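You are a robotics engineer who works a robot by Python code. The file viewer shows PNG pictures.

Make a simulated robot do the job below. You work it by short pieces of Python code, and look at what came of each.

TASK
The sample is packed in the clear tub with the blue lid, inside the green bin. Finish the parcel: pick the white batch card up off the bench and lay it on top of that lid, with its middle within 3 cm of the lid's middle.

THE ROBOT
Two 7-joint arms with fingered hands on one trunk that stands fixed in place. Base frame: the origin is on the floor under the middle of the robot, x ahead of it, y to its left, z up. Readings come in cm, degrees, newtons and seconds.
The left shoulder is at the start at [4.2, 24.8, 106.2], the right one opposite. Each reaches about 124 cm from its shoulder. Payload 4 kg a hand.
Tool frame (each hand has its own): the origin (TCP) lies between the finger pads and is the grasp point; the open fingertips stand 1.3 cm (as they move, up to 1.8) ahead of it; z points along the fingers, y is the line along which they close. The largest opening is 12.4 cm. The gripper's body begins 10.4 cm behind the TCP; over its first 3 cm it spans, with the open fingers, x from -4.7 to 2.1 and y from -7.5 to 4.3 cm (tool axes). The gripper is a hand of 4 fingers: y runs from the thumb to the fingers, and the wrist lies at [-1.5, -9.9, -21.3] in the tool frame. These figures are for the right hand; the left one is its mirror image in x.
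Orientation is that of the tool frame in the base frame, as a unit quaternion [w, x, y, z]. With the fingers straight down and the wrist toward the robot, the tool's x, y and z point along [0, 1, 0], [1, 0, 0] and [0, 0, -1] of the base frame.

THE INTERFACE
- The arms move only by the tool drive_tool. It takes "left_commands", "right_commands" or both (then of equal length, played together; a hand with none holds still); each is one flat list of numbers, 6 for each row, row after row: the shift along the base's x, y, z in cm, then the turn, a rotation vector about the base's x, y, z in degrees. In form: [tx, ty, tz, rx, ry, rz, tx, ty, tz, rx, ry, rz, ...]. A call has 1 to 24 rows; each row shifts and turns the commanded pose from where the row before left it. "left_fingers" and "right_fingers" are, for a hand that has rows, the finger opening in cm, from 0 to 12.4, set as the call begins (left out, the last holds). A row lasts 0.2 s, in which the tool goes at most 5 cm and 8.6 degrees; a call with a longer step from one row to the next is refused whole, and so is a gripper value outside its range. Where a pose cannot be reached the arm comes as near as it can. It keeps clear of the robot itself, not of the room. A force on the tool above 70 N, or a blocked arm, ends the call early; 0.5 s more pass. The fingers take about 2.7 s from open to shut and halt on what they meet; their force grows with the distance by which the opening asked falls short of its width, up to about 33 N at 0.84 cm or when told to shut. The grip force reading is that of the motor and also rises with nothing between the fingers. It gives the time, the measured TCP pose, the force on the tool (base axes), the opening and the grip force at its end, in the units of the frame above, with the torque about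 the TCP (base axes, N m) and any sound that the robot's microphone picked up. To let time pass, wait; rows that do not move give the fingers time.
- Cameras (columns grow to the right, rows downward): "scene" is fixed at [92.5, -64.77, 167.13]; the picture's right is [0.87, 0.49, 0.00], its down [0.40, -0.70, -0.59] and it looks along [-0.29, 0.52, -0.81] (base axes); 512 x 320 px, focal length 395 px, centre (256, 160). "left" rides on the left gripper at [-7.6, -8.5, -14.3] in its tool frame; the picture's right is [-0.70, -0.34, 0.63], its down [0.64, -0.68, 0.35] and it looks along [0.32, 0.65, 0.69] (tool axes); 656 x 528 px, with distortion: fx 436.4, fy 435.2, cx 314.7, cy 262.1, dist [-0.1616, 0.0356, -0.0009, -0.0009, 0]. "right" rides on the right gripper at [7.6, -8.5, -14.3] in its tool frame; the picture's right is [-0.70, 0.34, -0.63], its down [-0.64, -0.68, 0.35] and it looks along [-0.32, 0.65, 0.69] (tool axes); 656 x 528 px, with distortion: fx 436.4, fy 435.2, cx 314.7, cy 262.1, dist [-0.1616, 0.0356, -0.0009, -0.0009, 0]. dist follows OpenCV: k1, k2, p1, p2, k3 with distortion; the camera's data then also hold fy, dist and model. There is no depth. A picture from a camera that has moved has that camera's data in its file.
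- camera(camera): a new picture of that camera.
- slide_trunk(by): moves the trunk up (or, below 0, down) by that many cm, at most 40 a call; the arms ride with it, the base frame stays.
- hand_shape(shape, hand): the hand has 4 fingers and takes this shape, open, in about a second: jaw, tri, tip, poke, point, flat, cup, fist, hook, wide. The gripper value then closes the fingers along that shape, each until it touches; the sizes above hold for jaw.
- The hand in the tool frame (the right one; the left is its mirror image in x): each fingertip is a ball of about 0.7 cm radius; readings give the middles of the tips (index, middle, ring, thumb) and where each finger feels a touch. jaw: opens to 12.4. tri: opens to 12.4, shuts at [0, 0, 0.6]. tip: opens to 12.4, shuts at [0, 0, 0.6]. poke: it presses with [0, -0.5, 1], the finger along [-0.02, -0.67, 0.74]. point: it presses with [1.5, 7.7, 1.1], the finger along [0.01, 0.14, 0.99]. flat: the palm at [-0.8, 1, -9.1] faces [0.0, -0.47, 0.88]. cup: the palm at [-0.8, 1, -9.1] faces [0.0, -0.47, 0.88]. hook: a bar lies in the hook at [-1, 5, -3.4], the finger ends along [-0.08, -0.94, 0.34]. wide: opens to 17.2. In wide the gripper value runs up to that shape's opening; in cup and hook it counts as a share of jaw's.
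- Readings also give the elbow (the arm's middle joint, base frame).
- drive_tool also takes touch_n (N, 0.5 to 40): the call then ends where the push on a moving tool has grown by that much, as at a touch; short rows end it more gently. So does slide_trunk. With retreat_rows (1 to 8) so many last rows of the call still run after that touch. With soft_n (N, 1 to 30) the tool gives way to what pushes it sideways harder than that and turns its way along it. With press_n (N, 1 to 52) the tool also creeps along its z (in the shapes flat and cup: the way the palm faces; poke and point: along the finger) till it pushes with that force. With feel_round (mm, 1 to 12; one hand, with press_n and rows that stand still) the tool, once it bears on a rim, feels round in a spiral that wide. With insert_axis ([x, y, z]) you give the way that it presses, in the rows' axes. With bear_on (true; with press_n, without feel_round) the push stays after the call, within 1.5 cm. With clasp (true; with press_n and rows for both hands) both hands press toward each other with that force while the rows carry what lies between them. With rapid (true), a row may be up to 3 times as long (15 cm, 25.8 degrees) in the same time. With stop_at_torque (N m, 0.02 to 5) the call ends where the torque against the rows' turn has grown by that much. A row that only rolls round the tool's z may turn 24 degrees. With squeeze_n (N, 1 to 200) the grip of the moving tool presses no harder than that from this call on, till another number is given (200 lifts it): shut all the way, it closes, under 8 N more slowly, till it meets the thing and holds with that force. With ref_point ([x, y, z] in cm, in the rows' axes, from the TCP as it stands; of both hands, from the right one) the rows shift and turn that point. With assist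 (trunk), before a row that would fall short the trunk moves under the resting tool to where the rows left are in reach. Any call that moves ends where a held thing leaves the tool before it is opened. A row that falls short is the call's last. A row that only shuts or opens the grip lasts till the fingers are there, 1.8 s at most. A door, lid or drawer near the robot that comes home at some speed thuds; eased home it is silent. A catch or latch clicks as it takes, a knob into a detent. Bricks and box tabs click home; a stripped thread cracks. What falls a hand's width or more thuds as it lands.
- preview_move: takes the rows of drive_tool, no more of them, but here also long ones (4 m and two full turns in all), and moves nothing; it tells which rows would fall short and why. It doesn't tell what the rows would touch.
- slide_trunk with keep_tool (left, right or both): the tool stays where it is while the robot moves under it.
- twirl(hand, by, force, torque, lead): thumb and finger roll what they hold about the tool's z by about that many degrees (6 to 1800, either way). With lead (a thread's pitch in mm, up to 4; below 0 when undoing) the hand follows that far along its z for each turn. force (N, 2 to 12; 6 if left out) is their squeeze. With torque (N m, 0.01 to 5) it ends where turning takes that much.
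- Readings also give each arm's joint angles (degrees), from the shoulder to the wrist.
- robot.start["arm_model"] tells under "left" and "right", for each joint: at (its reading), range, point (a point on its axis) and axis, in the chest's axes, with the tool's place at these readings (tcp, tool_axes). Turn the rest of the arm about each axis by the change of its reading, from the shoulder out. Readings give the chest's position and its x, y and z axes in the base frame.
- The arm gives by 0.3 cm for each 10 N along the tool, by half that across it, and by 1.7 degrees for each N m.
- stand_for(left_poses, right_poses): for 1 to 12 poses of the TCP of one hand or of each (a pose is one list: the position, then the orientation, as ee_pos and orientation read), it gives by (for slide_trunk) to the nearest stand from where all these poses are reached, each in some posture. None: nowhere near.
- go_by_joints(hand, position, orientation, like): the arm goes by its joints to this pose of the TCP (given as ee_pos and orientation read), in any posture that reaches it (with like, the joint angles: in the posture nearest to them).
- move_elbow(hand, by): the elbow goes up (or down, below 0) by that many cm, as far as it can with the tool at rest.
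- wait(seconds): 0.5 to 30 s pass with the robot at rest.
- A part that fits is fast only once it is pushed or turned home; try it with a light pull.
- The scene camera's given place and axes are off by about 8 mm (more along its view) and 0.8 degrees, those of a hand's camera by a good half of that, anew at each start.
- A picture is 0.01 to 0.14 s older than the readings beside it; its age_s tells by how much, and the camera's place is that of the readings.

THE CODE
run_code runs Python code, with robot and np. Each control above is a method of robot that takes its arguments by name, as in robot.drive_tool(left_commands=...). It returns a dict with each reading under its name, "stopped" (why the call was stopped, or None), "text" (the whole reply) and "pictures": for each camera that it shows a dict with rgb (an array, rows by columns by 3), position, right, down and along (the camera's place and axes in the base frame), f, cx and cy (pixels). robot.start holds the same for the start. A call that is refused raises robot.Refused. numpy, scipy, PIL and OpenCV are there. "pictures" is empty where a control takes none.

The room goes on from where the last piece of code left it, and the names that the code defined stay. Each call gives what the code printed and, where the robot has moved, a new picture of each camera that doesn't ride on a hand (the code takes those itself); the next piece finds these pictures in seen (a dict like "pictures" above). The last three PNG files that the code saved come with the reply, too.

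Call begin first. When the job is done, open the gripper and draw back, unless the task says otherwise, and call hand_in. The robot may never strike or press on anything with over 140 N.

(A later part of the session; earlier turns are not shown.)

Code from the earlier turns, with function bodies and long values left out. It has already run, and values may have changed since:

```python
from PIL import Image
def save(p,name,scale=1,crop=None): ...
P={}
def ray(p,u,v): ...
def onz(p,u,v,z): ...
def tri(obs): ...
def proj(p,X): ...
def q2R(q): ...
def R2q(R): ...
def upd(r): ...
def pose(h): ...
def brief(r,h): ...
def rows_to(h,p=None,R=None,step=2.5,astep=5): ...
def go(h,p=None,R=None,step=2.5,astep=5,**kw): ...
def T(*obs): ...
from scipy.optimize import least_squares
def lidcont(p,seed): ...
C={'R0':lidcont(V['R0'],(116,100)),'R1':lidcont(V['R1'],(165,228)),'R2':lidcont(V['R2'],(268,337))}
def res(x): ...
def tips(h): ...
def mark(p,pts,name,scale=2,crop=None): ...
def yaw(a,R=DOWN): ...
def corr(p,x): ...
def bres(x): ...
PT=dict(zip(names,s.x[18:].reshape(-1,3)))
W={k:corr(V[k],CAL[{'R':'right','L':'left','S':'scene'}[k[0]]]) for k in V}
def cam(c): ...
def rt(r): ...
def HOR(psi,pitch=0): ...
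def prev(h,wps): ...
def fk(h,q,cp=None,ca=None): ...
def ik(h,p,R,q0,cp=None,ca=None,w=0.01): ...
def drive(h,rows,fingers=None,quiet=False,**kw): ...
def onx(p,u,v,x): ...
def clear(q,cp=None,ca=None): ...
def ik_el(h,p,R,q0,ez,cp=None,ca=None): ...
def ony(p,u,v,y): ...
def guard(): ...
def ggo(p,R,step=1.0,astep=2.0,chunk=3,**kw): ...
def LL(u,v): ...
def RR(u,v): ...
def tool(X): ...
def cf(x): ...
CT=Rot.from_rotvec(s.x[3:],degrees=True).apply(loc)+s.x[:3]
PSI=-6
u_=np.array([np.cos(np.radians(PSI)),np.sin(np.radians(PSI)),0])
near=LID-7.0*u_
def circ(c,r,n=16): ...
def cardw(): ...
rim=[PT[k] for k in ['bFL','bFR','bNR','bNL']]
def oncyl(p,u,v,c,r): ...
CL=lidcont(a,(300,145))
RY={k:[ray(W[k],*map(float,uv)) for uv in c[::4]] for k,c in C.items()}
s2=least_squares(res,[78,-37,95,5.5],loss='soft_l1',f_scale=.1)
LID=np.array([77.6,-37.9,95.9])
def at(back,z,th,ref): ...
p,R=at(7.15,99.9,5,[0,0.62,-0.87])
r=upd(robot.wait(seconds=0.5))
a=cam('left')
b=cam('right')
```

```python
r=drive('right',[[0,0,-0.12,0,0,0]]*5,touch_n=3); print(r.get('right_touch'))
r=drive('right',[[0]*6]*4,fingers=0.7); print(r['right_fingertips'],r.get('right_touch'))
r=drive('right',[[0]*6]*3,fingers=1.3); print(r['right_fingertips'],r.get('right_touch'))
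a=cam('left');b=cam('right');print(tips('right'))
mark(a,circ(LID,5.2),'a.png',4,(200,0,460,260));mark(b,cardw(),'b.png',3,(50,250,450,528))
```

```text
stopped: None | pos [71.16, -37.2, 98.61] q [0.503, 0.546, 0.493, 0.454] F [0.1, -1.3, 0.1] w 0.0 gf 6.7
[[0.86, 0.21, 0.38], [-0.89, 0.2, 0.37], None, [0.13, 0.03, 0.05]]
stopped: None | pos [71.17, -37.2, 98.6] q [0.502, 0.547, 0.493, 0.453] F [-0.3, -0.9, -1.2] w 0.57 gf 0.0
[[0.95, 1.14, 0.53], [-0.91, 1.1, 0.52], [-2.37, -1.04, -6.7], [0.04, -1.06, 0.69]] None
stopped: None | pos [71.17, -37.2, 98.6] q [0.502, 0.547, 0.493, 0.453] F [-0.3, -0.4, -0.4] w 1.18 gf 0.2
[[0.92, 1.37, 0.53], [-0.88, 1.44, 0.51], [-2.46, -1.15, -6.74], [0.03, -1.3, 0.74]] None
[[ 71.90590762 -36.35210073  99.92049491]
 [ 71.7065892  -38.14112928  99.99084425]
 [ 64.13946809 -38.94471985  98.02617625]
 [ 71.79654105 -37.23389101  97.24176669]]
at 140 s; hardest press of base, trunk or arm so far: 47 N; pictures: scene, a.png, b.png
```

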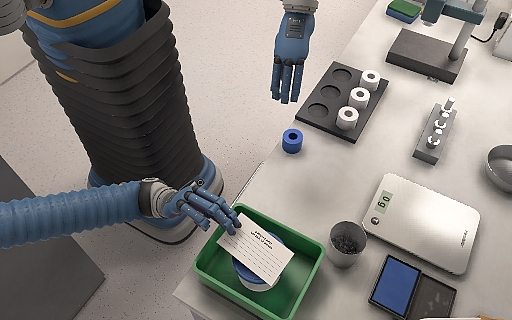

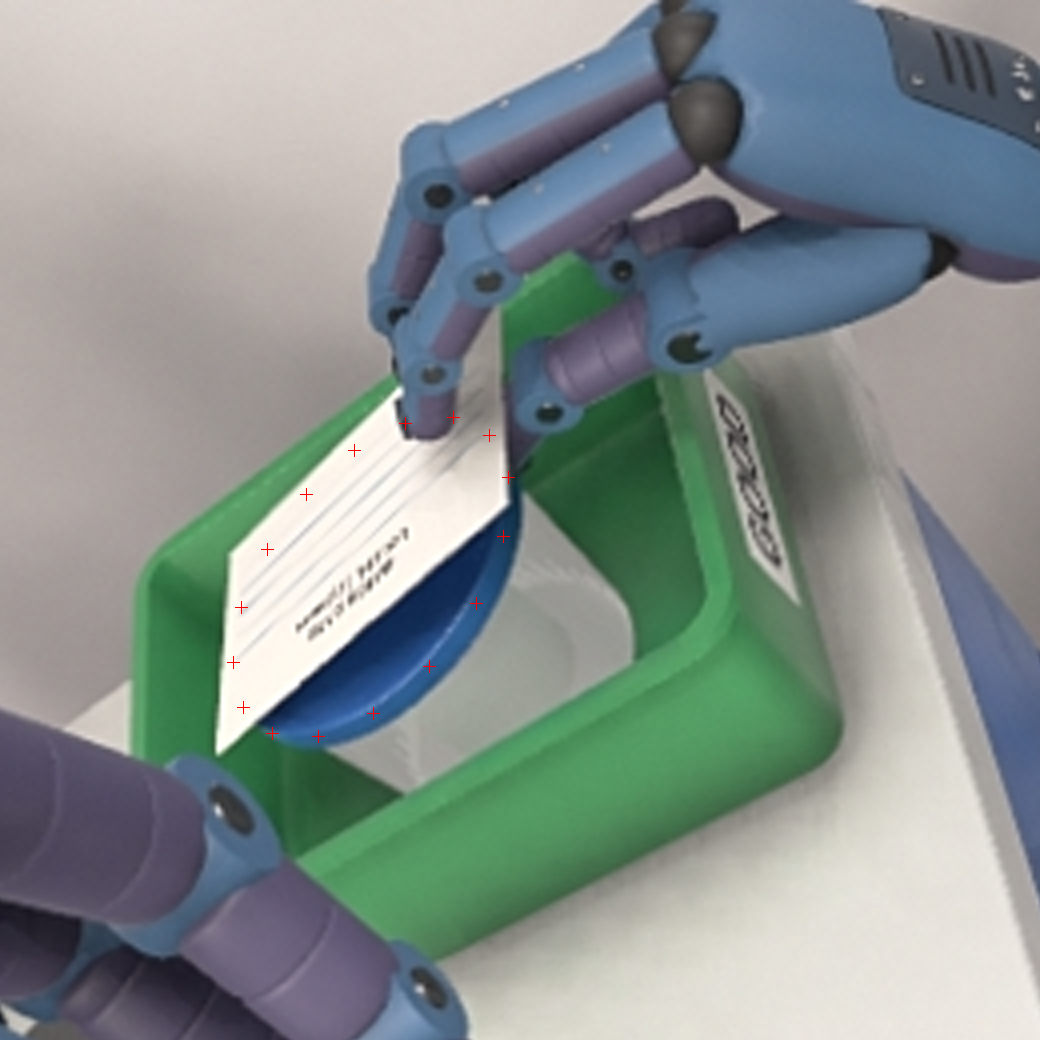

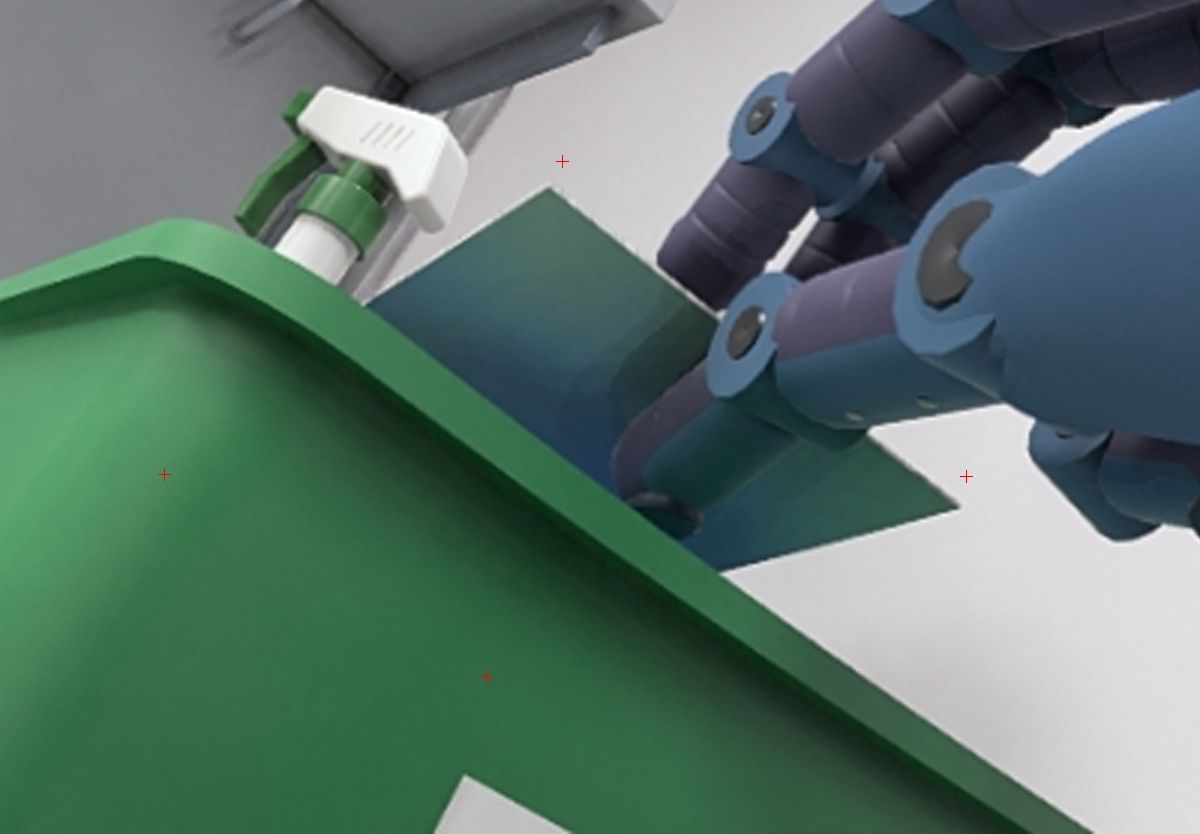

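```python
TH=[0,-1.95,0.7]
p,R=at(6.5,96.55,17,TH); print(p)
r=drive('right',[[0]*6]*2,fingers=1.8)
r=ggo(p,R,step=0.15,astep=1.0,chunk=24,touch_n=3,fingers=2.5); print(r.get('right_touch'),tips('right')[3])
a0=cam('left')
p,R=at(6.8,95.4,29,TH); print(p)
r=ggo(p,R,step=0.15,astep=1.0,chunk=24,touch_n=3); print(r.get('right_touch'),tips('right')[3])
a=cam('left');b=cam('right')
mark(a0,circ(LID,5.2),'c.png',4,(200,0,460,260));mark(a,circ(LID,5.2),'a.png',4,(200,0,460,260));mark(b,[],'b.png',3,(50,250,450,528))
```

```text
[ 71.03686309 -37.21018651  98.61945447]
stopped: None | pos [71.17, -37.19, 98.61] q [0.502, 0.547, 0.493, 0.453] F [0.1, -0.4, -0.3] w 1.69 gf 0.1
   elbow [21.52, -73.06, 113.29] [25.2, 15.3]
stopped: None | pos [70.9, -37.15, 98.62] q [0.443, 0.596, 0.54, 0.396] F [-0.4, 0.6, -0.3] w 2.45 gf 0.1
None [ 70.99957095 -37.19404251  96.50646129]
[ 71.16857107 -37.22402958  97.44487516]
   elbow [20.94, -73.27, 114.52] [25.9, 14.7]
stopped: None | pos [71.31, -37.31, 97.34] q [0.377, 0.639, 0.576, 0.343] F [0.1, -0.8, 0.6] w 2.45 gf 0.1
None [ 70.98601582 -37.28868539  95.24871333]
at 146 s; hardest press of base, trunk or arm so far: 47 N; pictures: scene, c.png, a.png, b.png
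```

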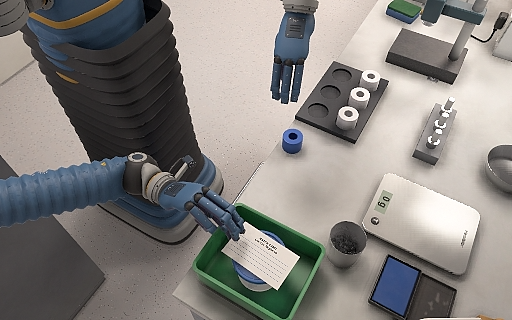

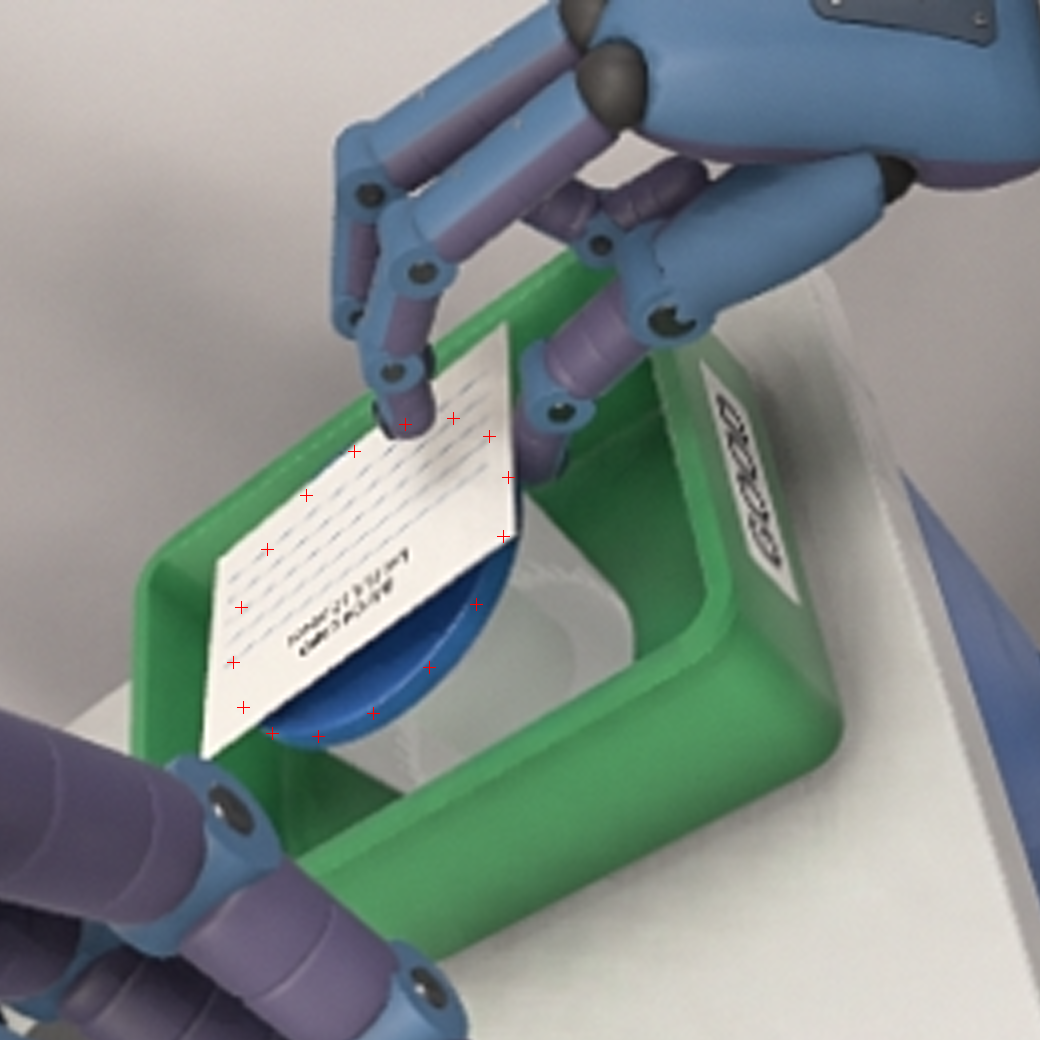

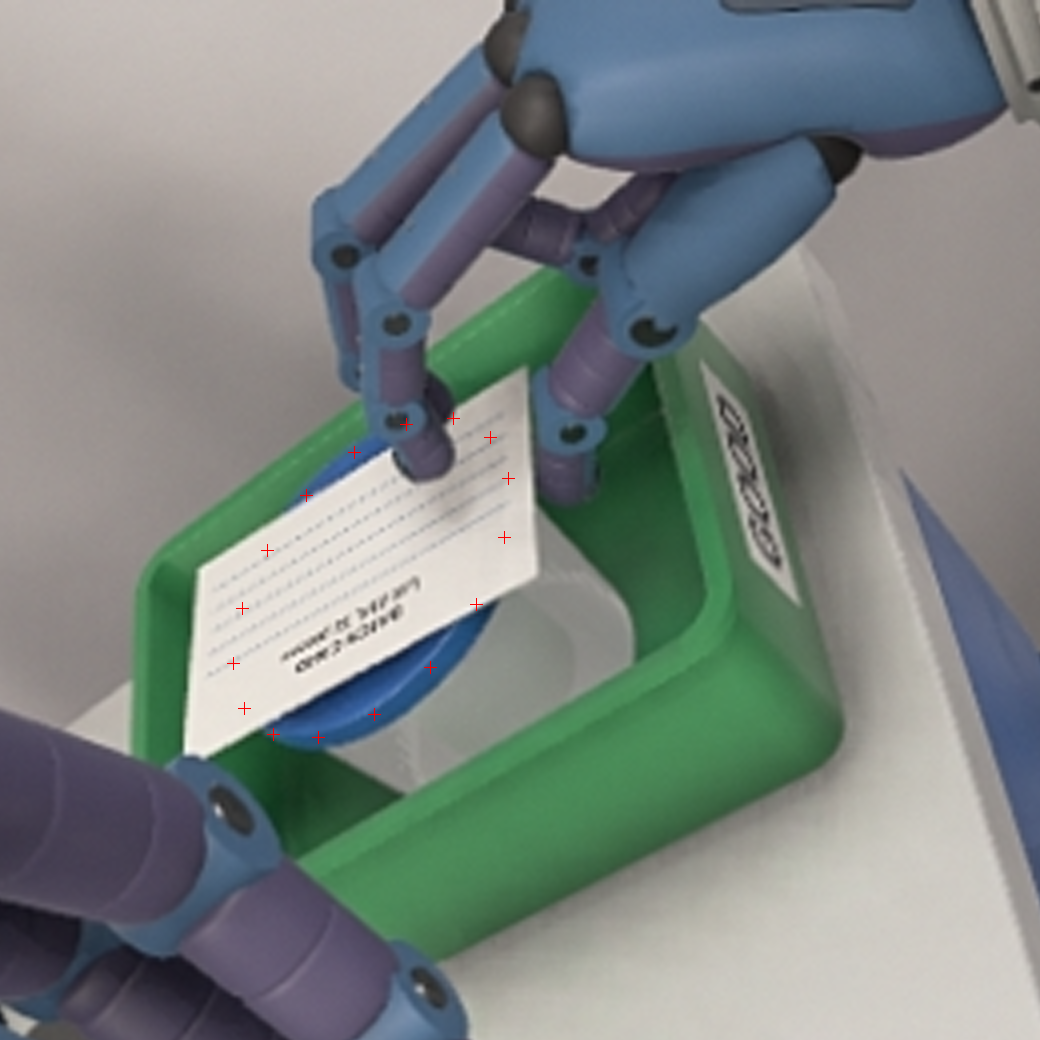

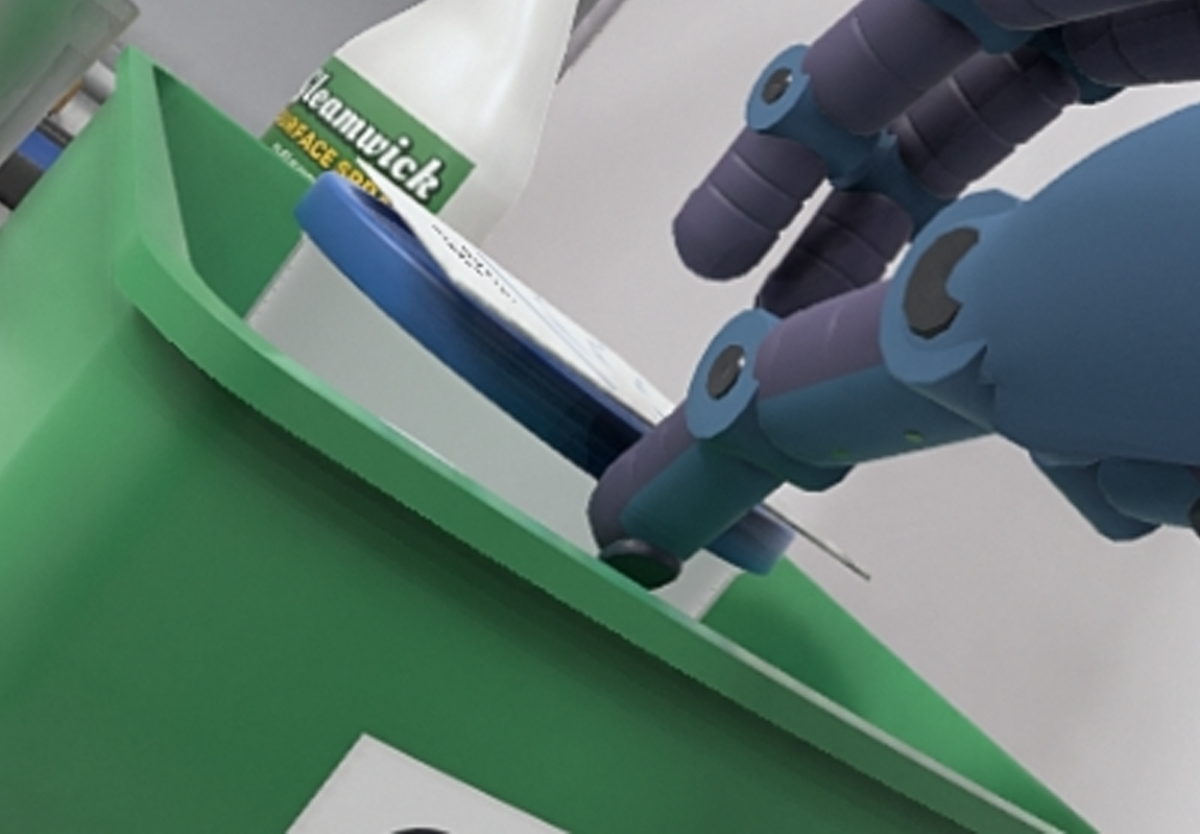

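```python
p,R=at(7.65,95.25,38,TH); print(p)
r=ggo(p,R,step=0.12,astep=0.8,chunk=24,touch_n=3); print(r.get('right_touch'),tips('right')[3])
a=cam('left');b=cam('right')
mark(a,circ(LID,5.2),'a.png',4,(200,0,460,260));mark(b,[],'b.png',3,(50,220,450,528))
```

```text
[ 70.63728493 -37.16818916  97.217584  ]
   elbow [20.25, -73.54, 115.86] [26.4, 14.3]
stopped: None | pos [70.42, -37.16, 97.21] q [0.325, 0.67, 0.601, 0.291] F [0.7, -0.1, 0.0] w 2.45 gf 0.0
None [ 69.75390494 -37.10878515  95.20186793]
at 149 s; hardest press of base, trunk or arm so far: 47 N; pictures: scene, a.png, b.png
```

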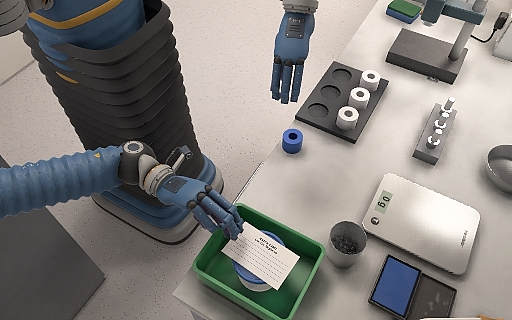

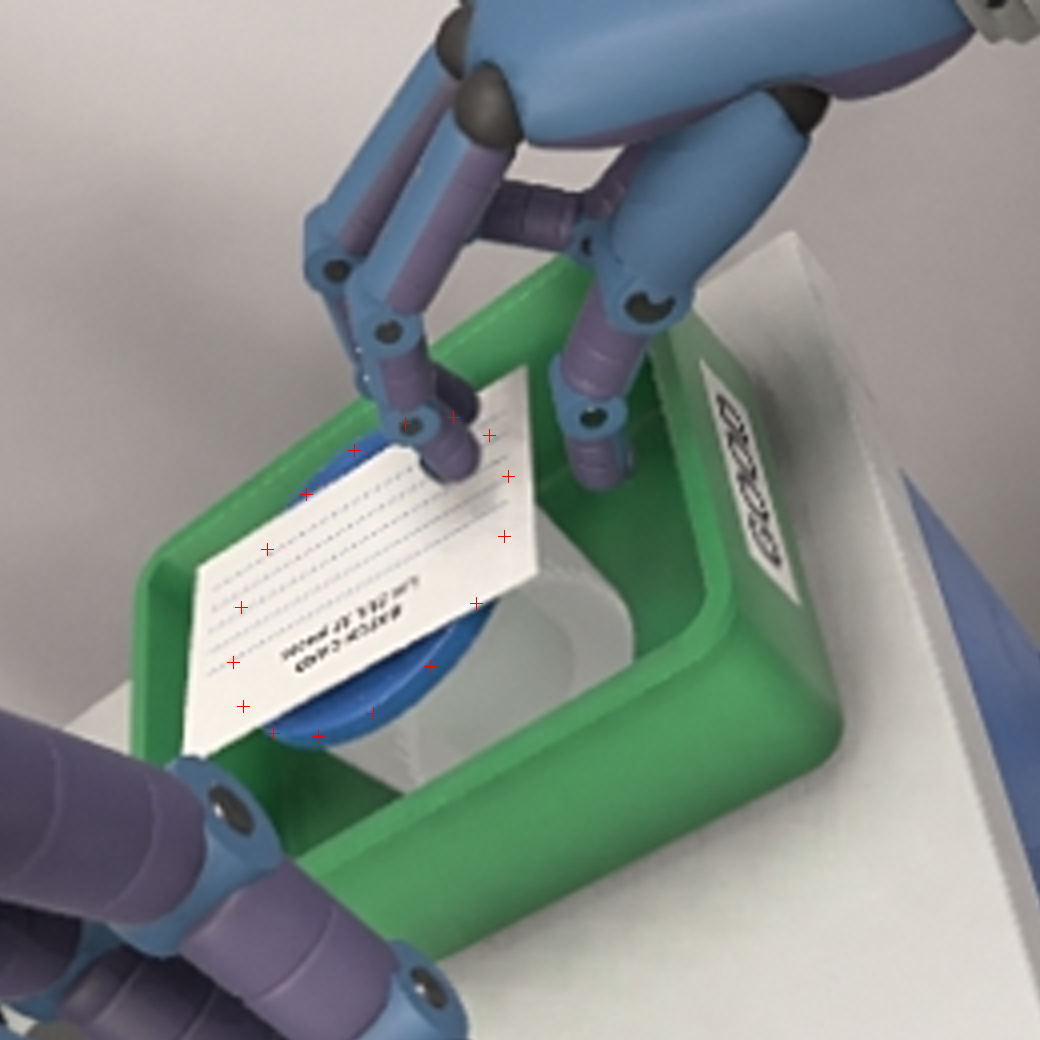

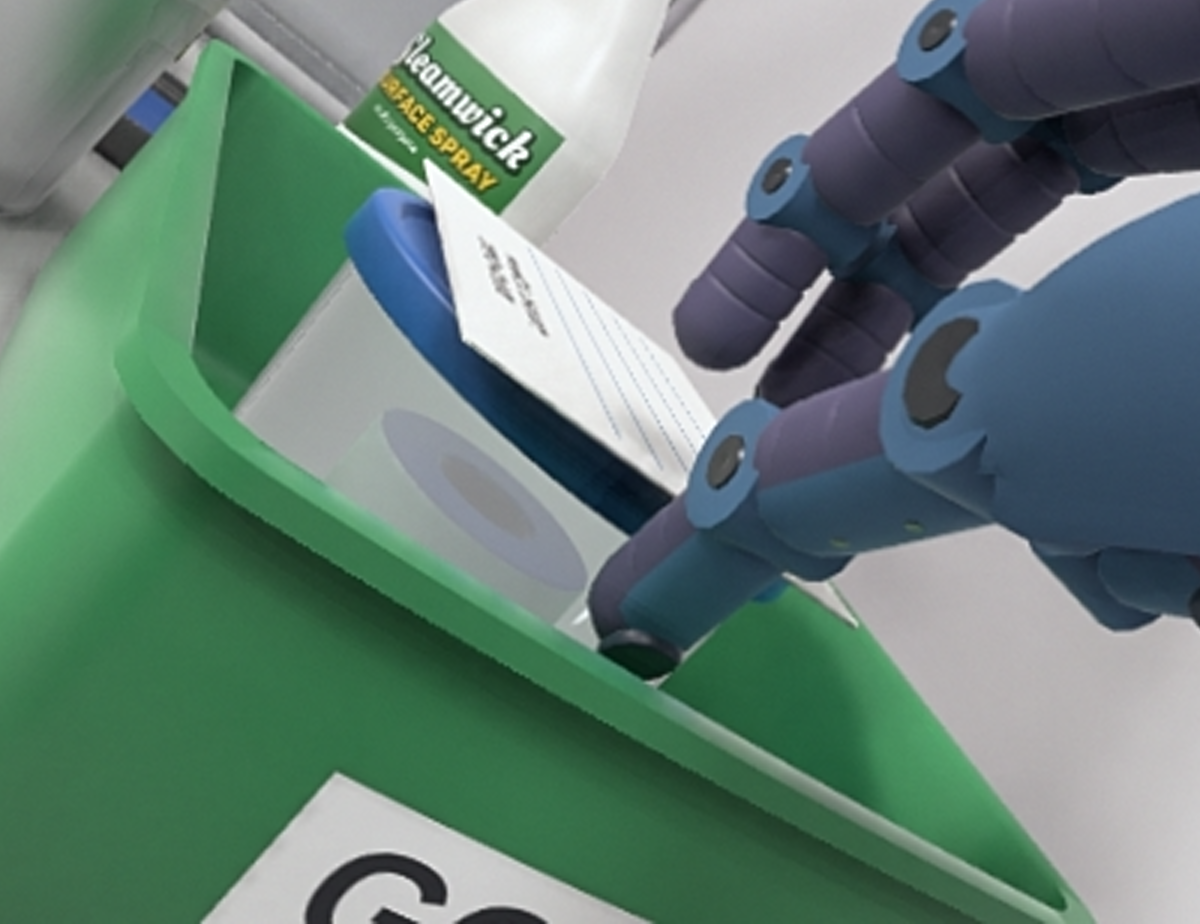

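```python
r=drive('right',[[0,0,0.3,0,0,0]]*10,touch_n=3)
r=go('left',[64,6,113],yaw(-65),step=1.5)
p,R=pose('right')
r=ggo([66,-29,107],HOR(PSI,50),step=1.0,astep=1.5,chunk=4)
r=ggo([62,-28,110],HOR(0,80),step=1.0,astep=2.5,chunk=4)
r=drive('right',[[0]*6]*8,fingers=10,squeeze_n=200)
r=drive('left',[[0]*6]*8,fingers=10)
a=cam('left');b=cam('right');s=cam('scene')
mark(a,circ(LID,5.2),'a.png',4,(200,0,460,200));mark(b,circ(LID,5.2),'b.png',2);mark(s,circ(LID,5.2),'c.png',6,(180,190,340,320))
```

```text
stopped: None | pos [70.51, -37.17, 100.34] q [0.325, 0.67, 0.6, 0.291] F [-0.1, 1.2, 0.2] w 2.45 gf 0.0
stopped: None | pos [63.77, 5.89, 113.19] q [0.0, 0.977, 0.213, -0.001] F [0.1, 0.7, -0.2] w 4.06 gf 0.0
   elbow [20.63, -73.9, 117.51] [27.6, 14.7]
   elbow [22.25, -72.78, 119.32] [28.3, 15.3]
   elbow [24.23, -71.7, 120.62] [28.9, 16.2]
stopped: None | pos [65.92, -29.01, 106.88] q [0.254, 0.698, 0.629, 0.229] F [-0.4, 0.5, -0.9] w 2.45 gf 0.0
   elbow [24.09, -71.77, 122.05] [29.4, 16.3]
   elbow [24.0, -71.61, 123.7] [29.9, 16.5]
   elbow [24.64, -71.5, 125.54] [30.0, 16.8]
   elbow [24.83, -71.42, 125.51] [30.1, 17.0]
stopped: None | pos [62.2, -27.9, 109.84] q [0.063, 0.704, 0.705, 0.061] F [0.2, 0.8, 0.2] w 2.46 gf 0.1
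stopped: None | pos [62.19, -27.89, 109.81] q [0.063, 0.704, 0.705, 0.061] F [-0.1, -0.1, 0.5] w 10.04 gf 0.0
stopped: None | pos [63.91, 5.82, 113.2] q [-0.001, 0.977, 0.213, -0.001] F [-0.1, -0.4, -0.6] w 9.95 gf 0.1
at 169 s; hardest press of base, trunk or arm so far: 47 N; pictures: scene, a.png, b.png, c.png
```

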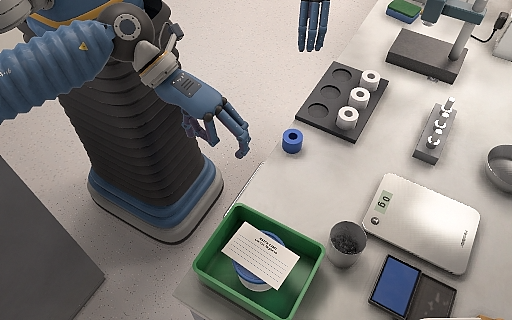

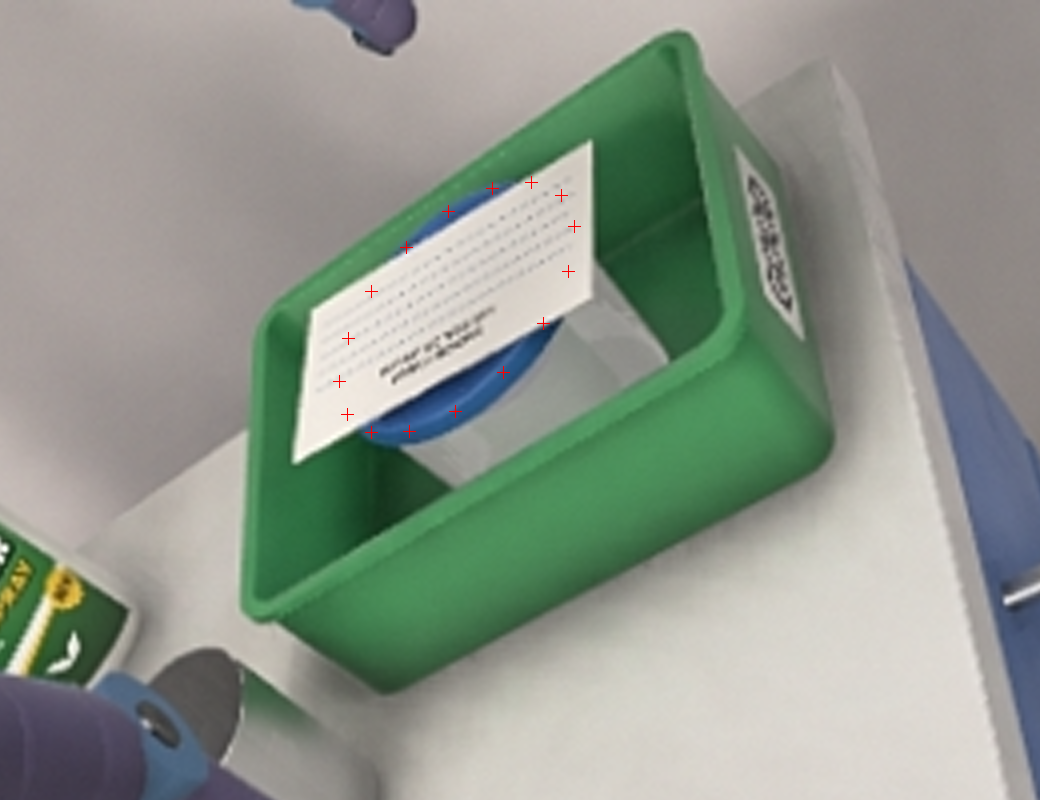

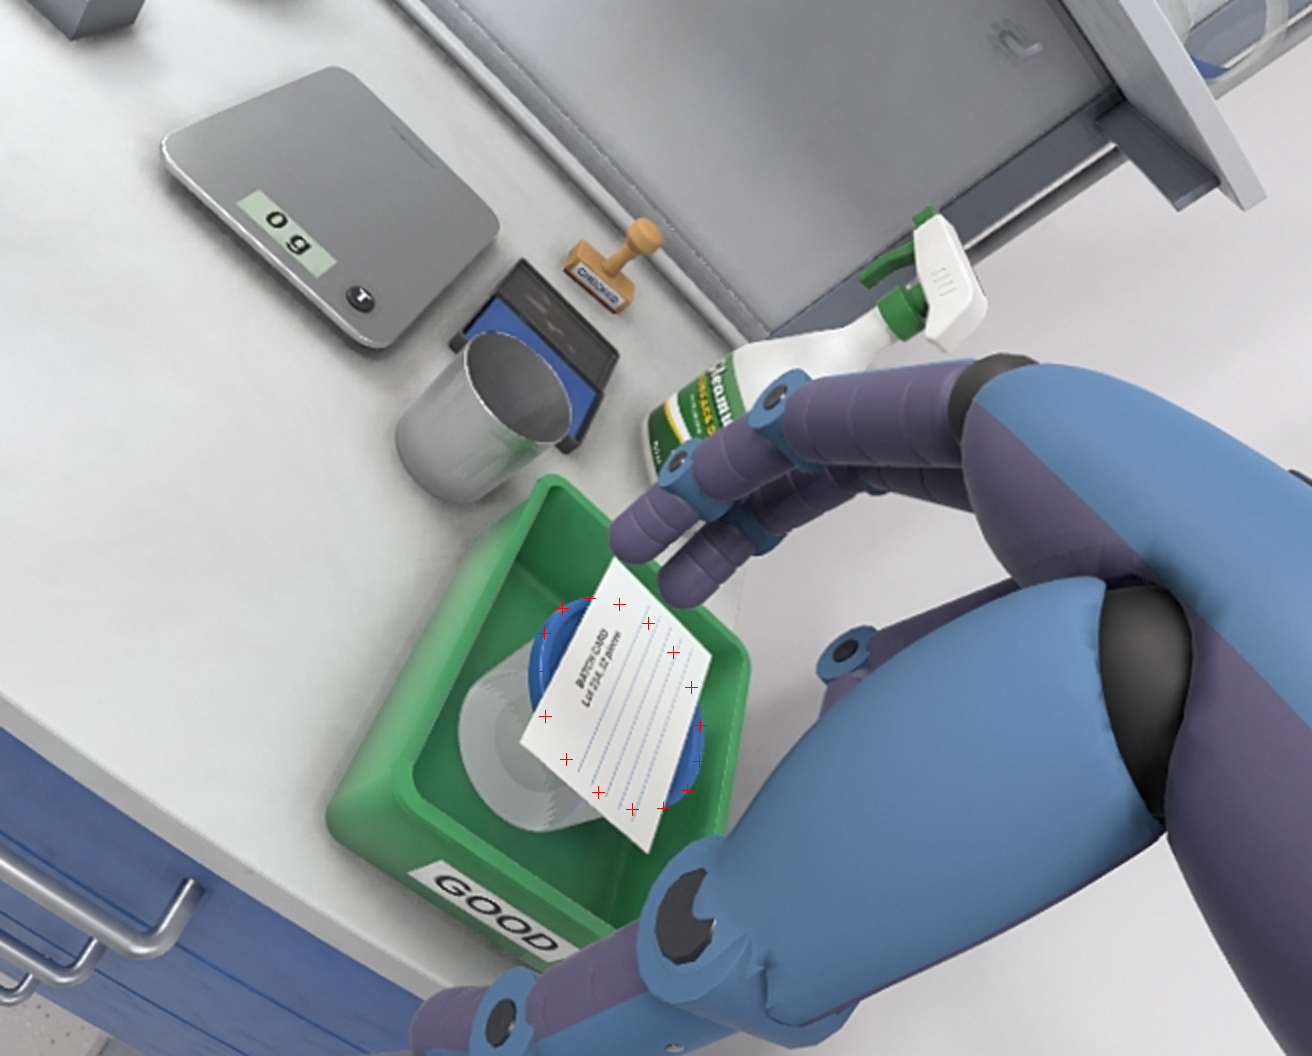

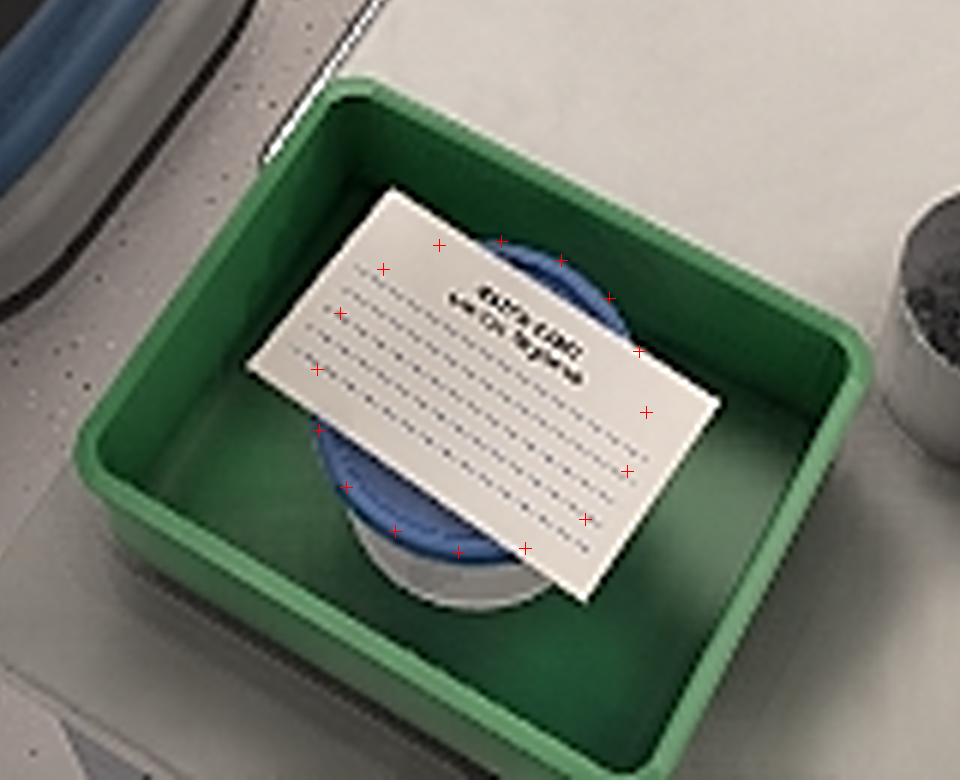

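```python
Lc=[(593,299),(591,139),(311,311),(293,464)]
Rc=[(520,742),(648,854),(712,657),(614,558)]
Sc=[(392,186),(246,367),(586,604),(721,402)]
X=[tri([(a,200+(l[0]+.5)/4-.5,(l[1]+.5)/4-.5),(b,(r_[0]+.5)/2-.5,(r_[1]+.5)/2-.5),(s,180+(c[0]+.5)/6-.5,190+(c[1]+.5)/6-.5)])[0] for l,r_,c in zip(Lc,Rc,Sc)]
print(np.round(X,2)); print('centre',np.mean(X,0).round(2),'offset',np.linalg.norm((np.mean(X,0)-LID)[:2]).round(2))
r=upd(robot.wait(seconds=3)); s2=cam('scene')
print('change in bin area over 3 s',np.abs(s2['rgb'][200:320,190:330].astype(int)-s['rgb'][200:320,190:330]).mean())
Image.fromarray(np.vstack([P['scene']['rgb'],s2['rgb']])).resize((1024,1280),Image.BICUBIC).save('a.png')
```

```text
[[ 71.66 -33.33  96.37]
 [ 71.04 -41.03  96.35]
 [ 83.79 -42.19  96.31]
 [ 84.41 -34.54  96.32]]
centre [ 77.72 -37.77  96.34] offset 0.18
change in bin area over 3 s 0.7996626984126984
at 172 s; hardest press of base, trunk or arm so far: 47 N; pictures: scene, a.png
```

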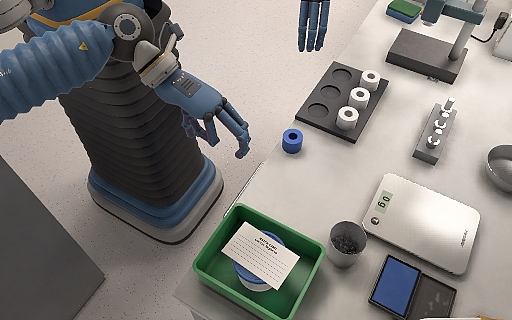

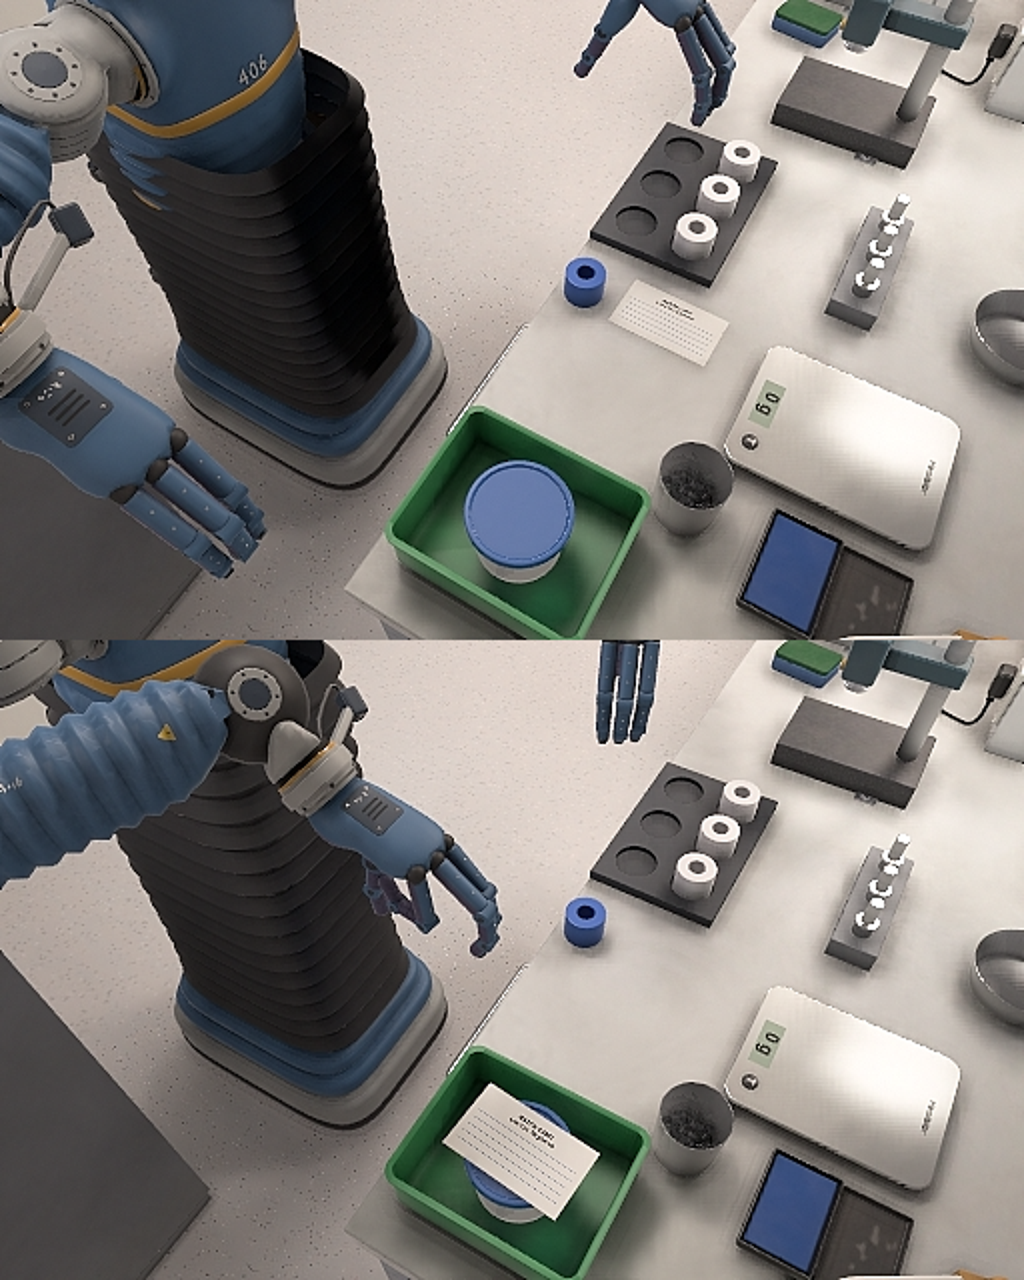

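Request:
hand_in()

```text
Handed in.
```

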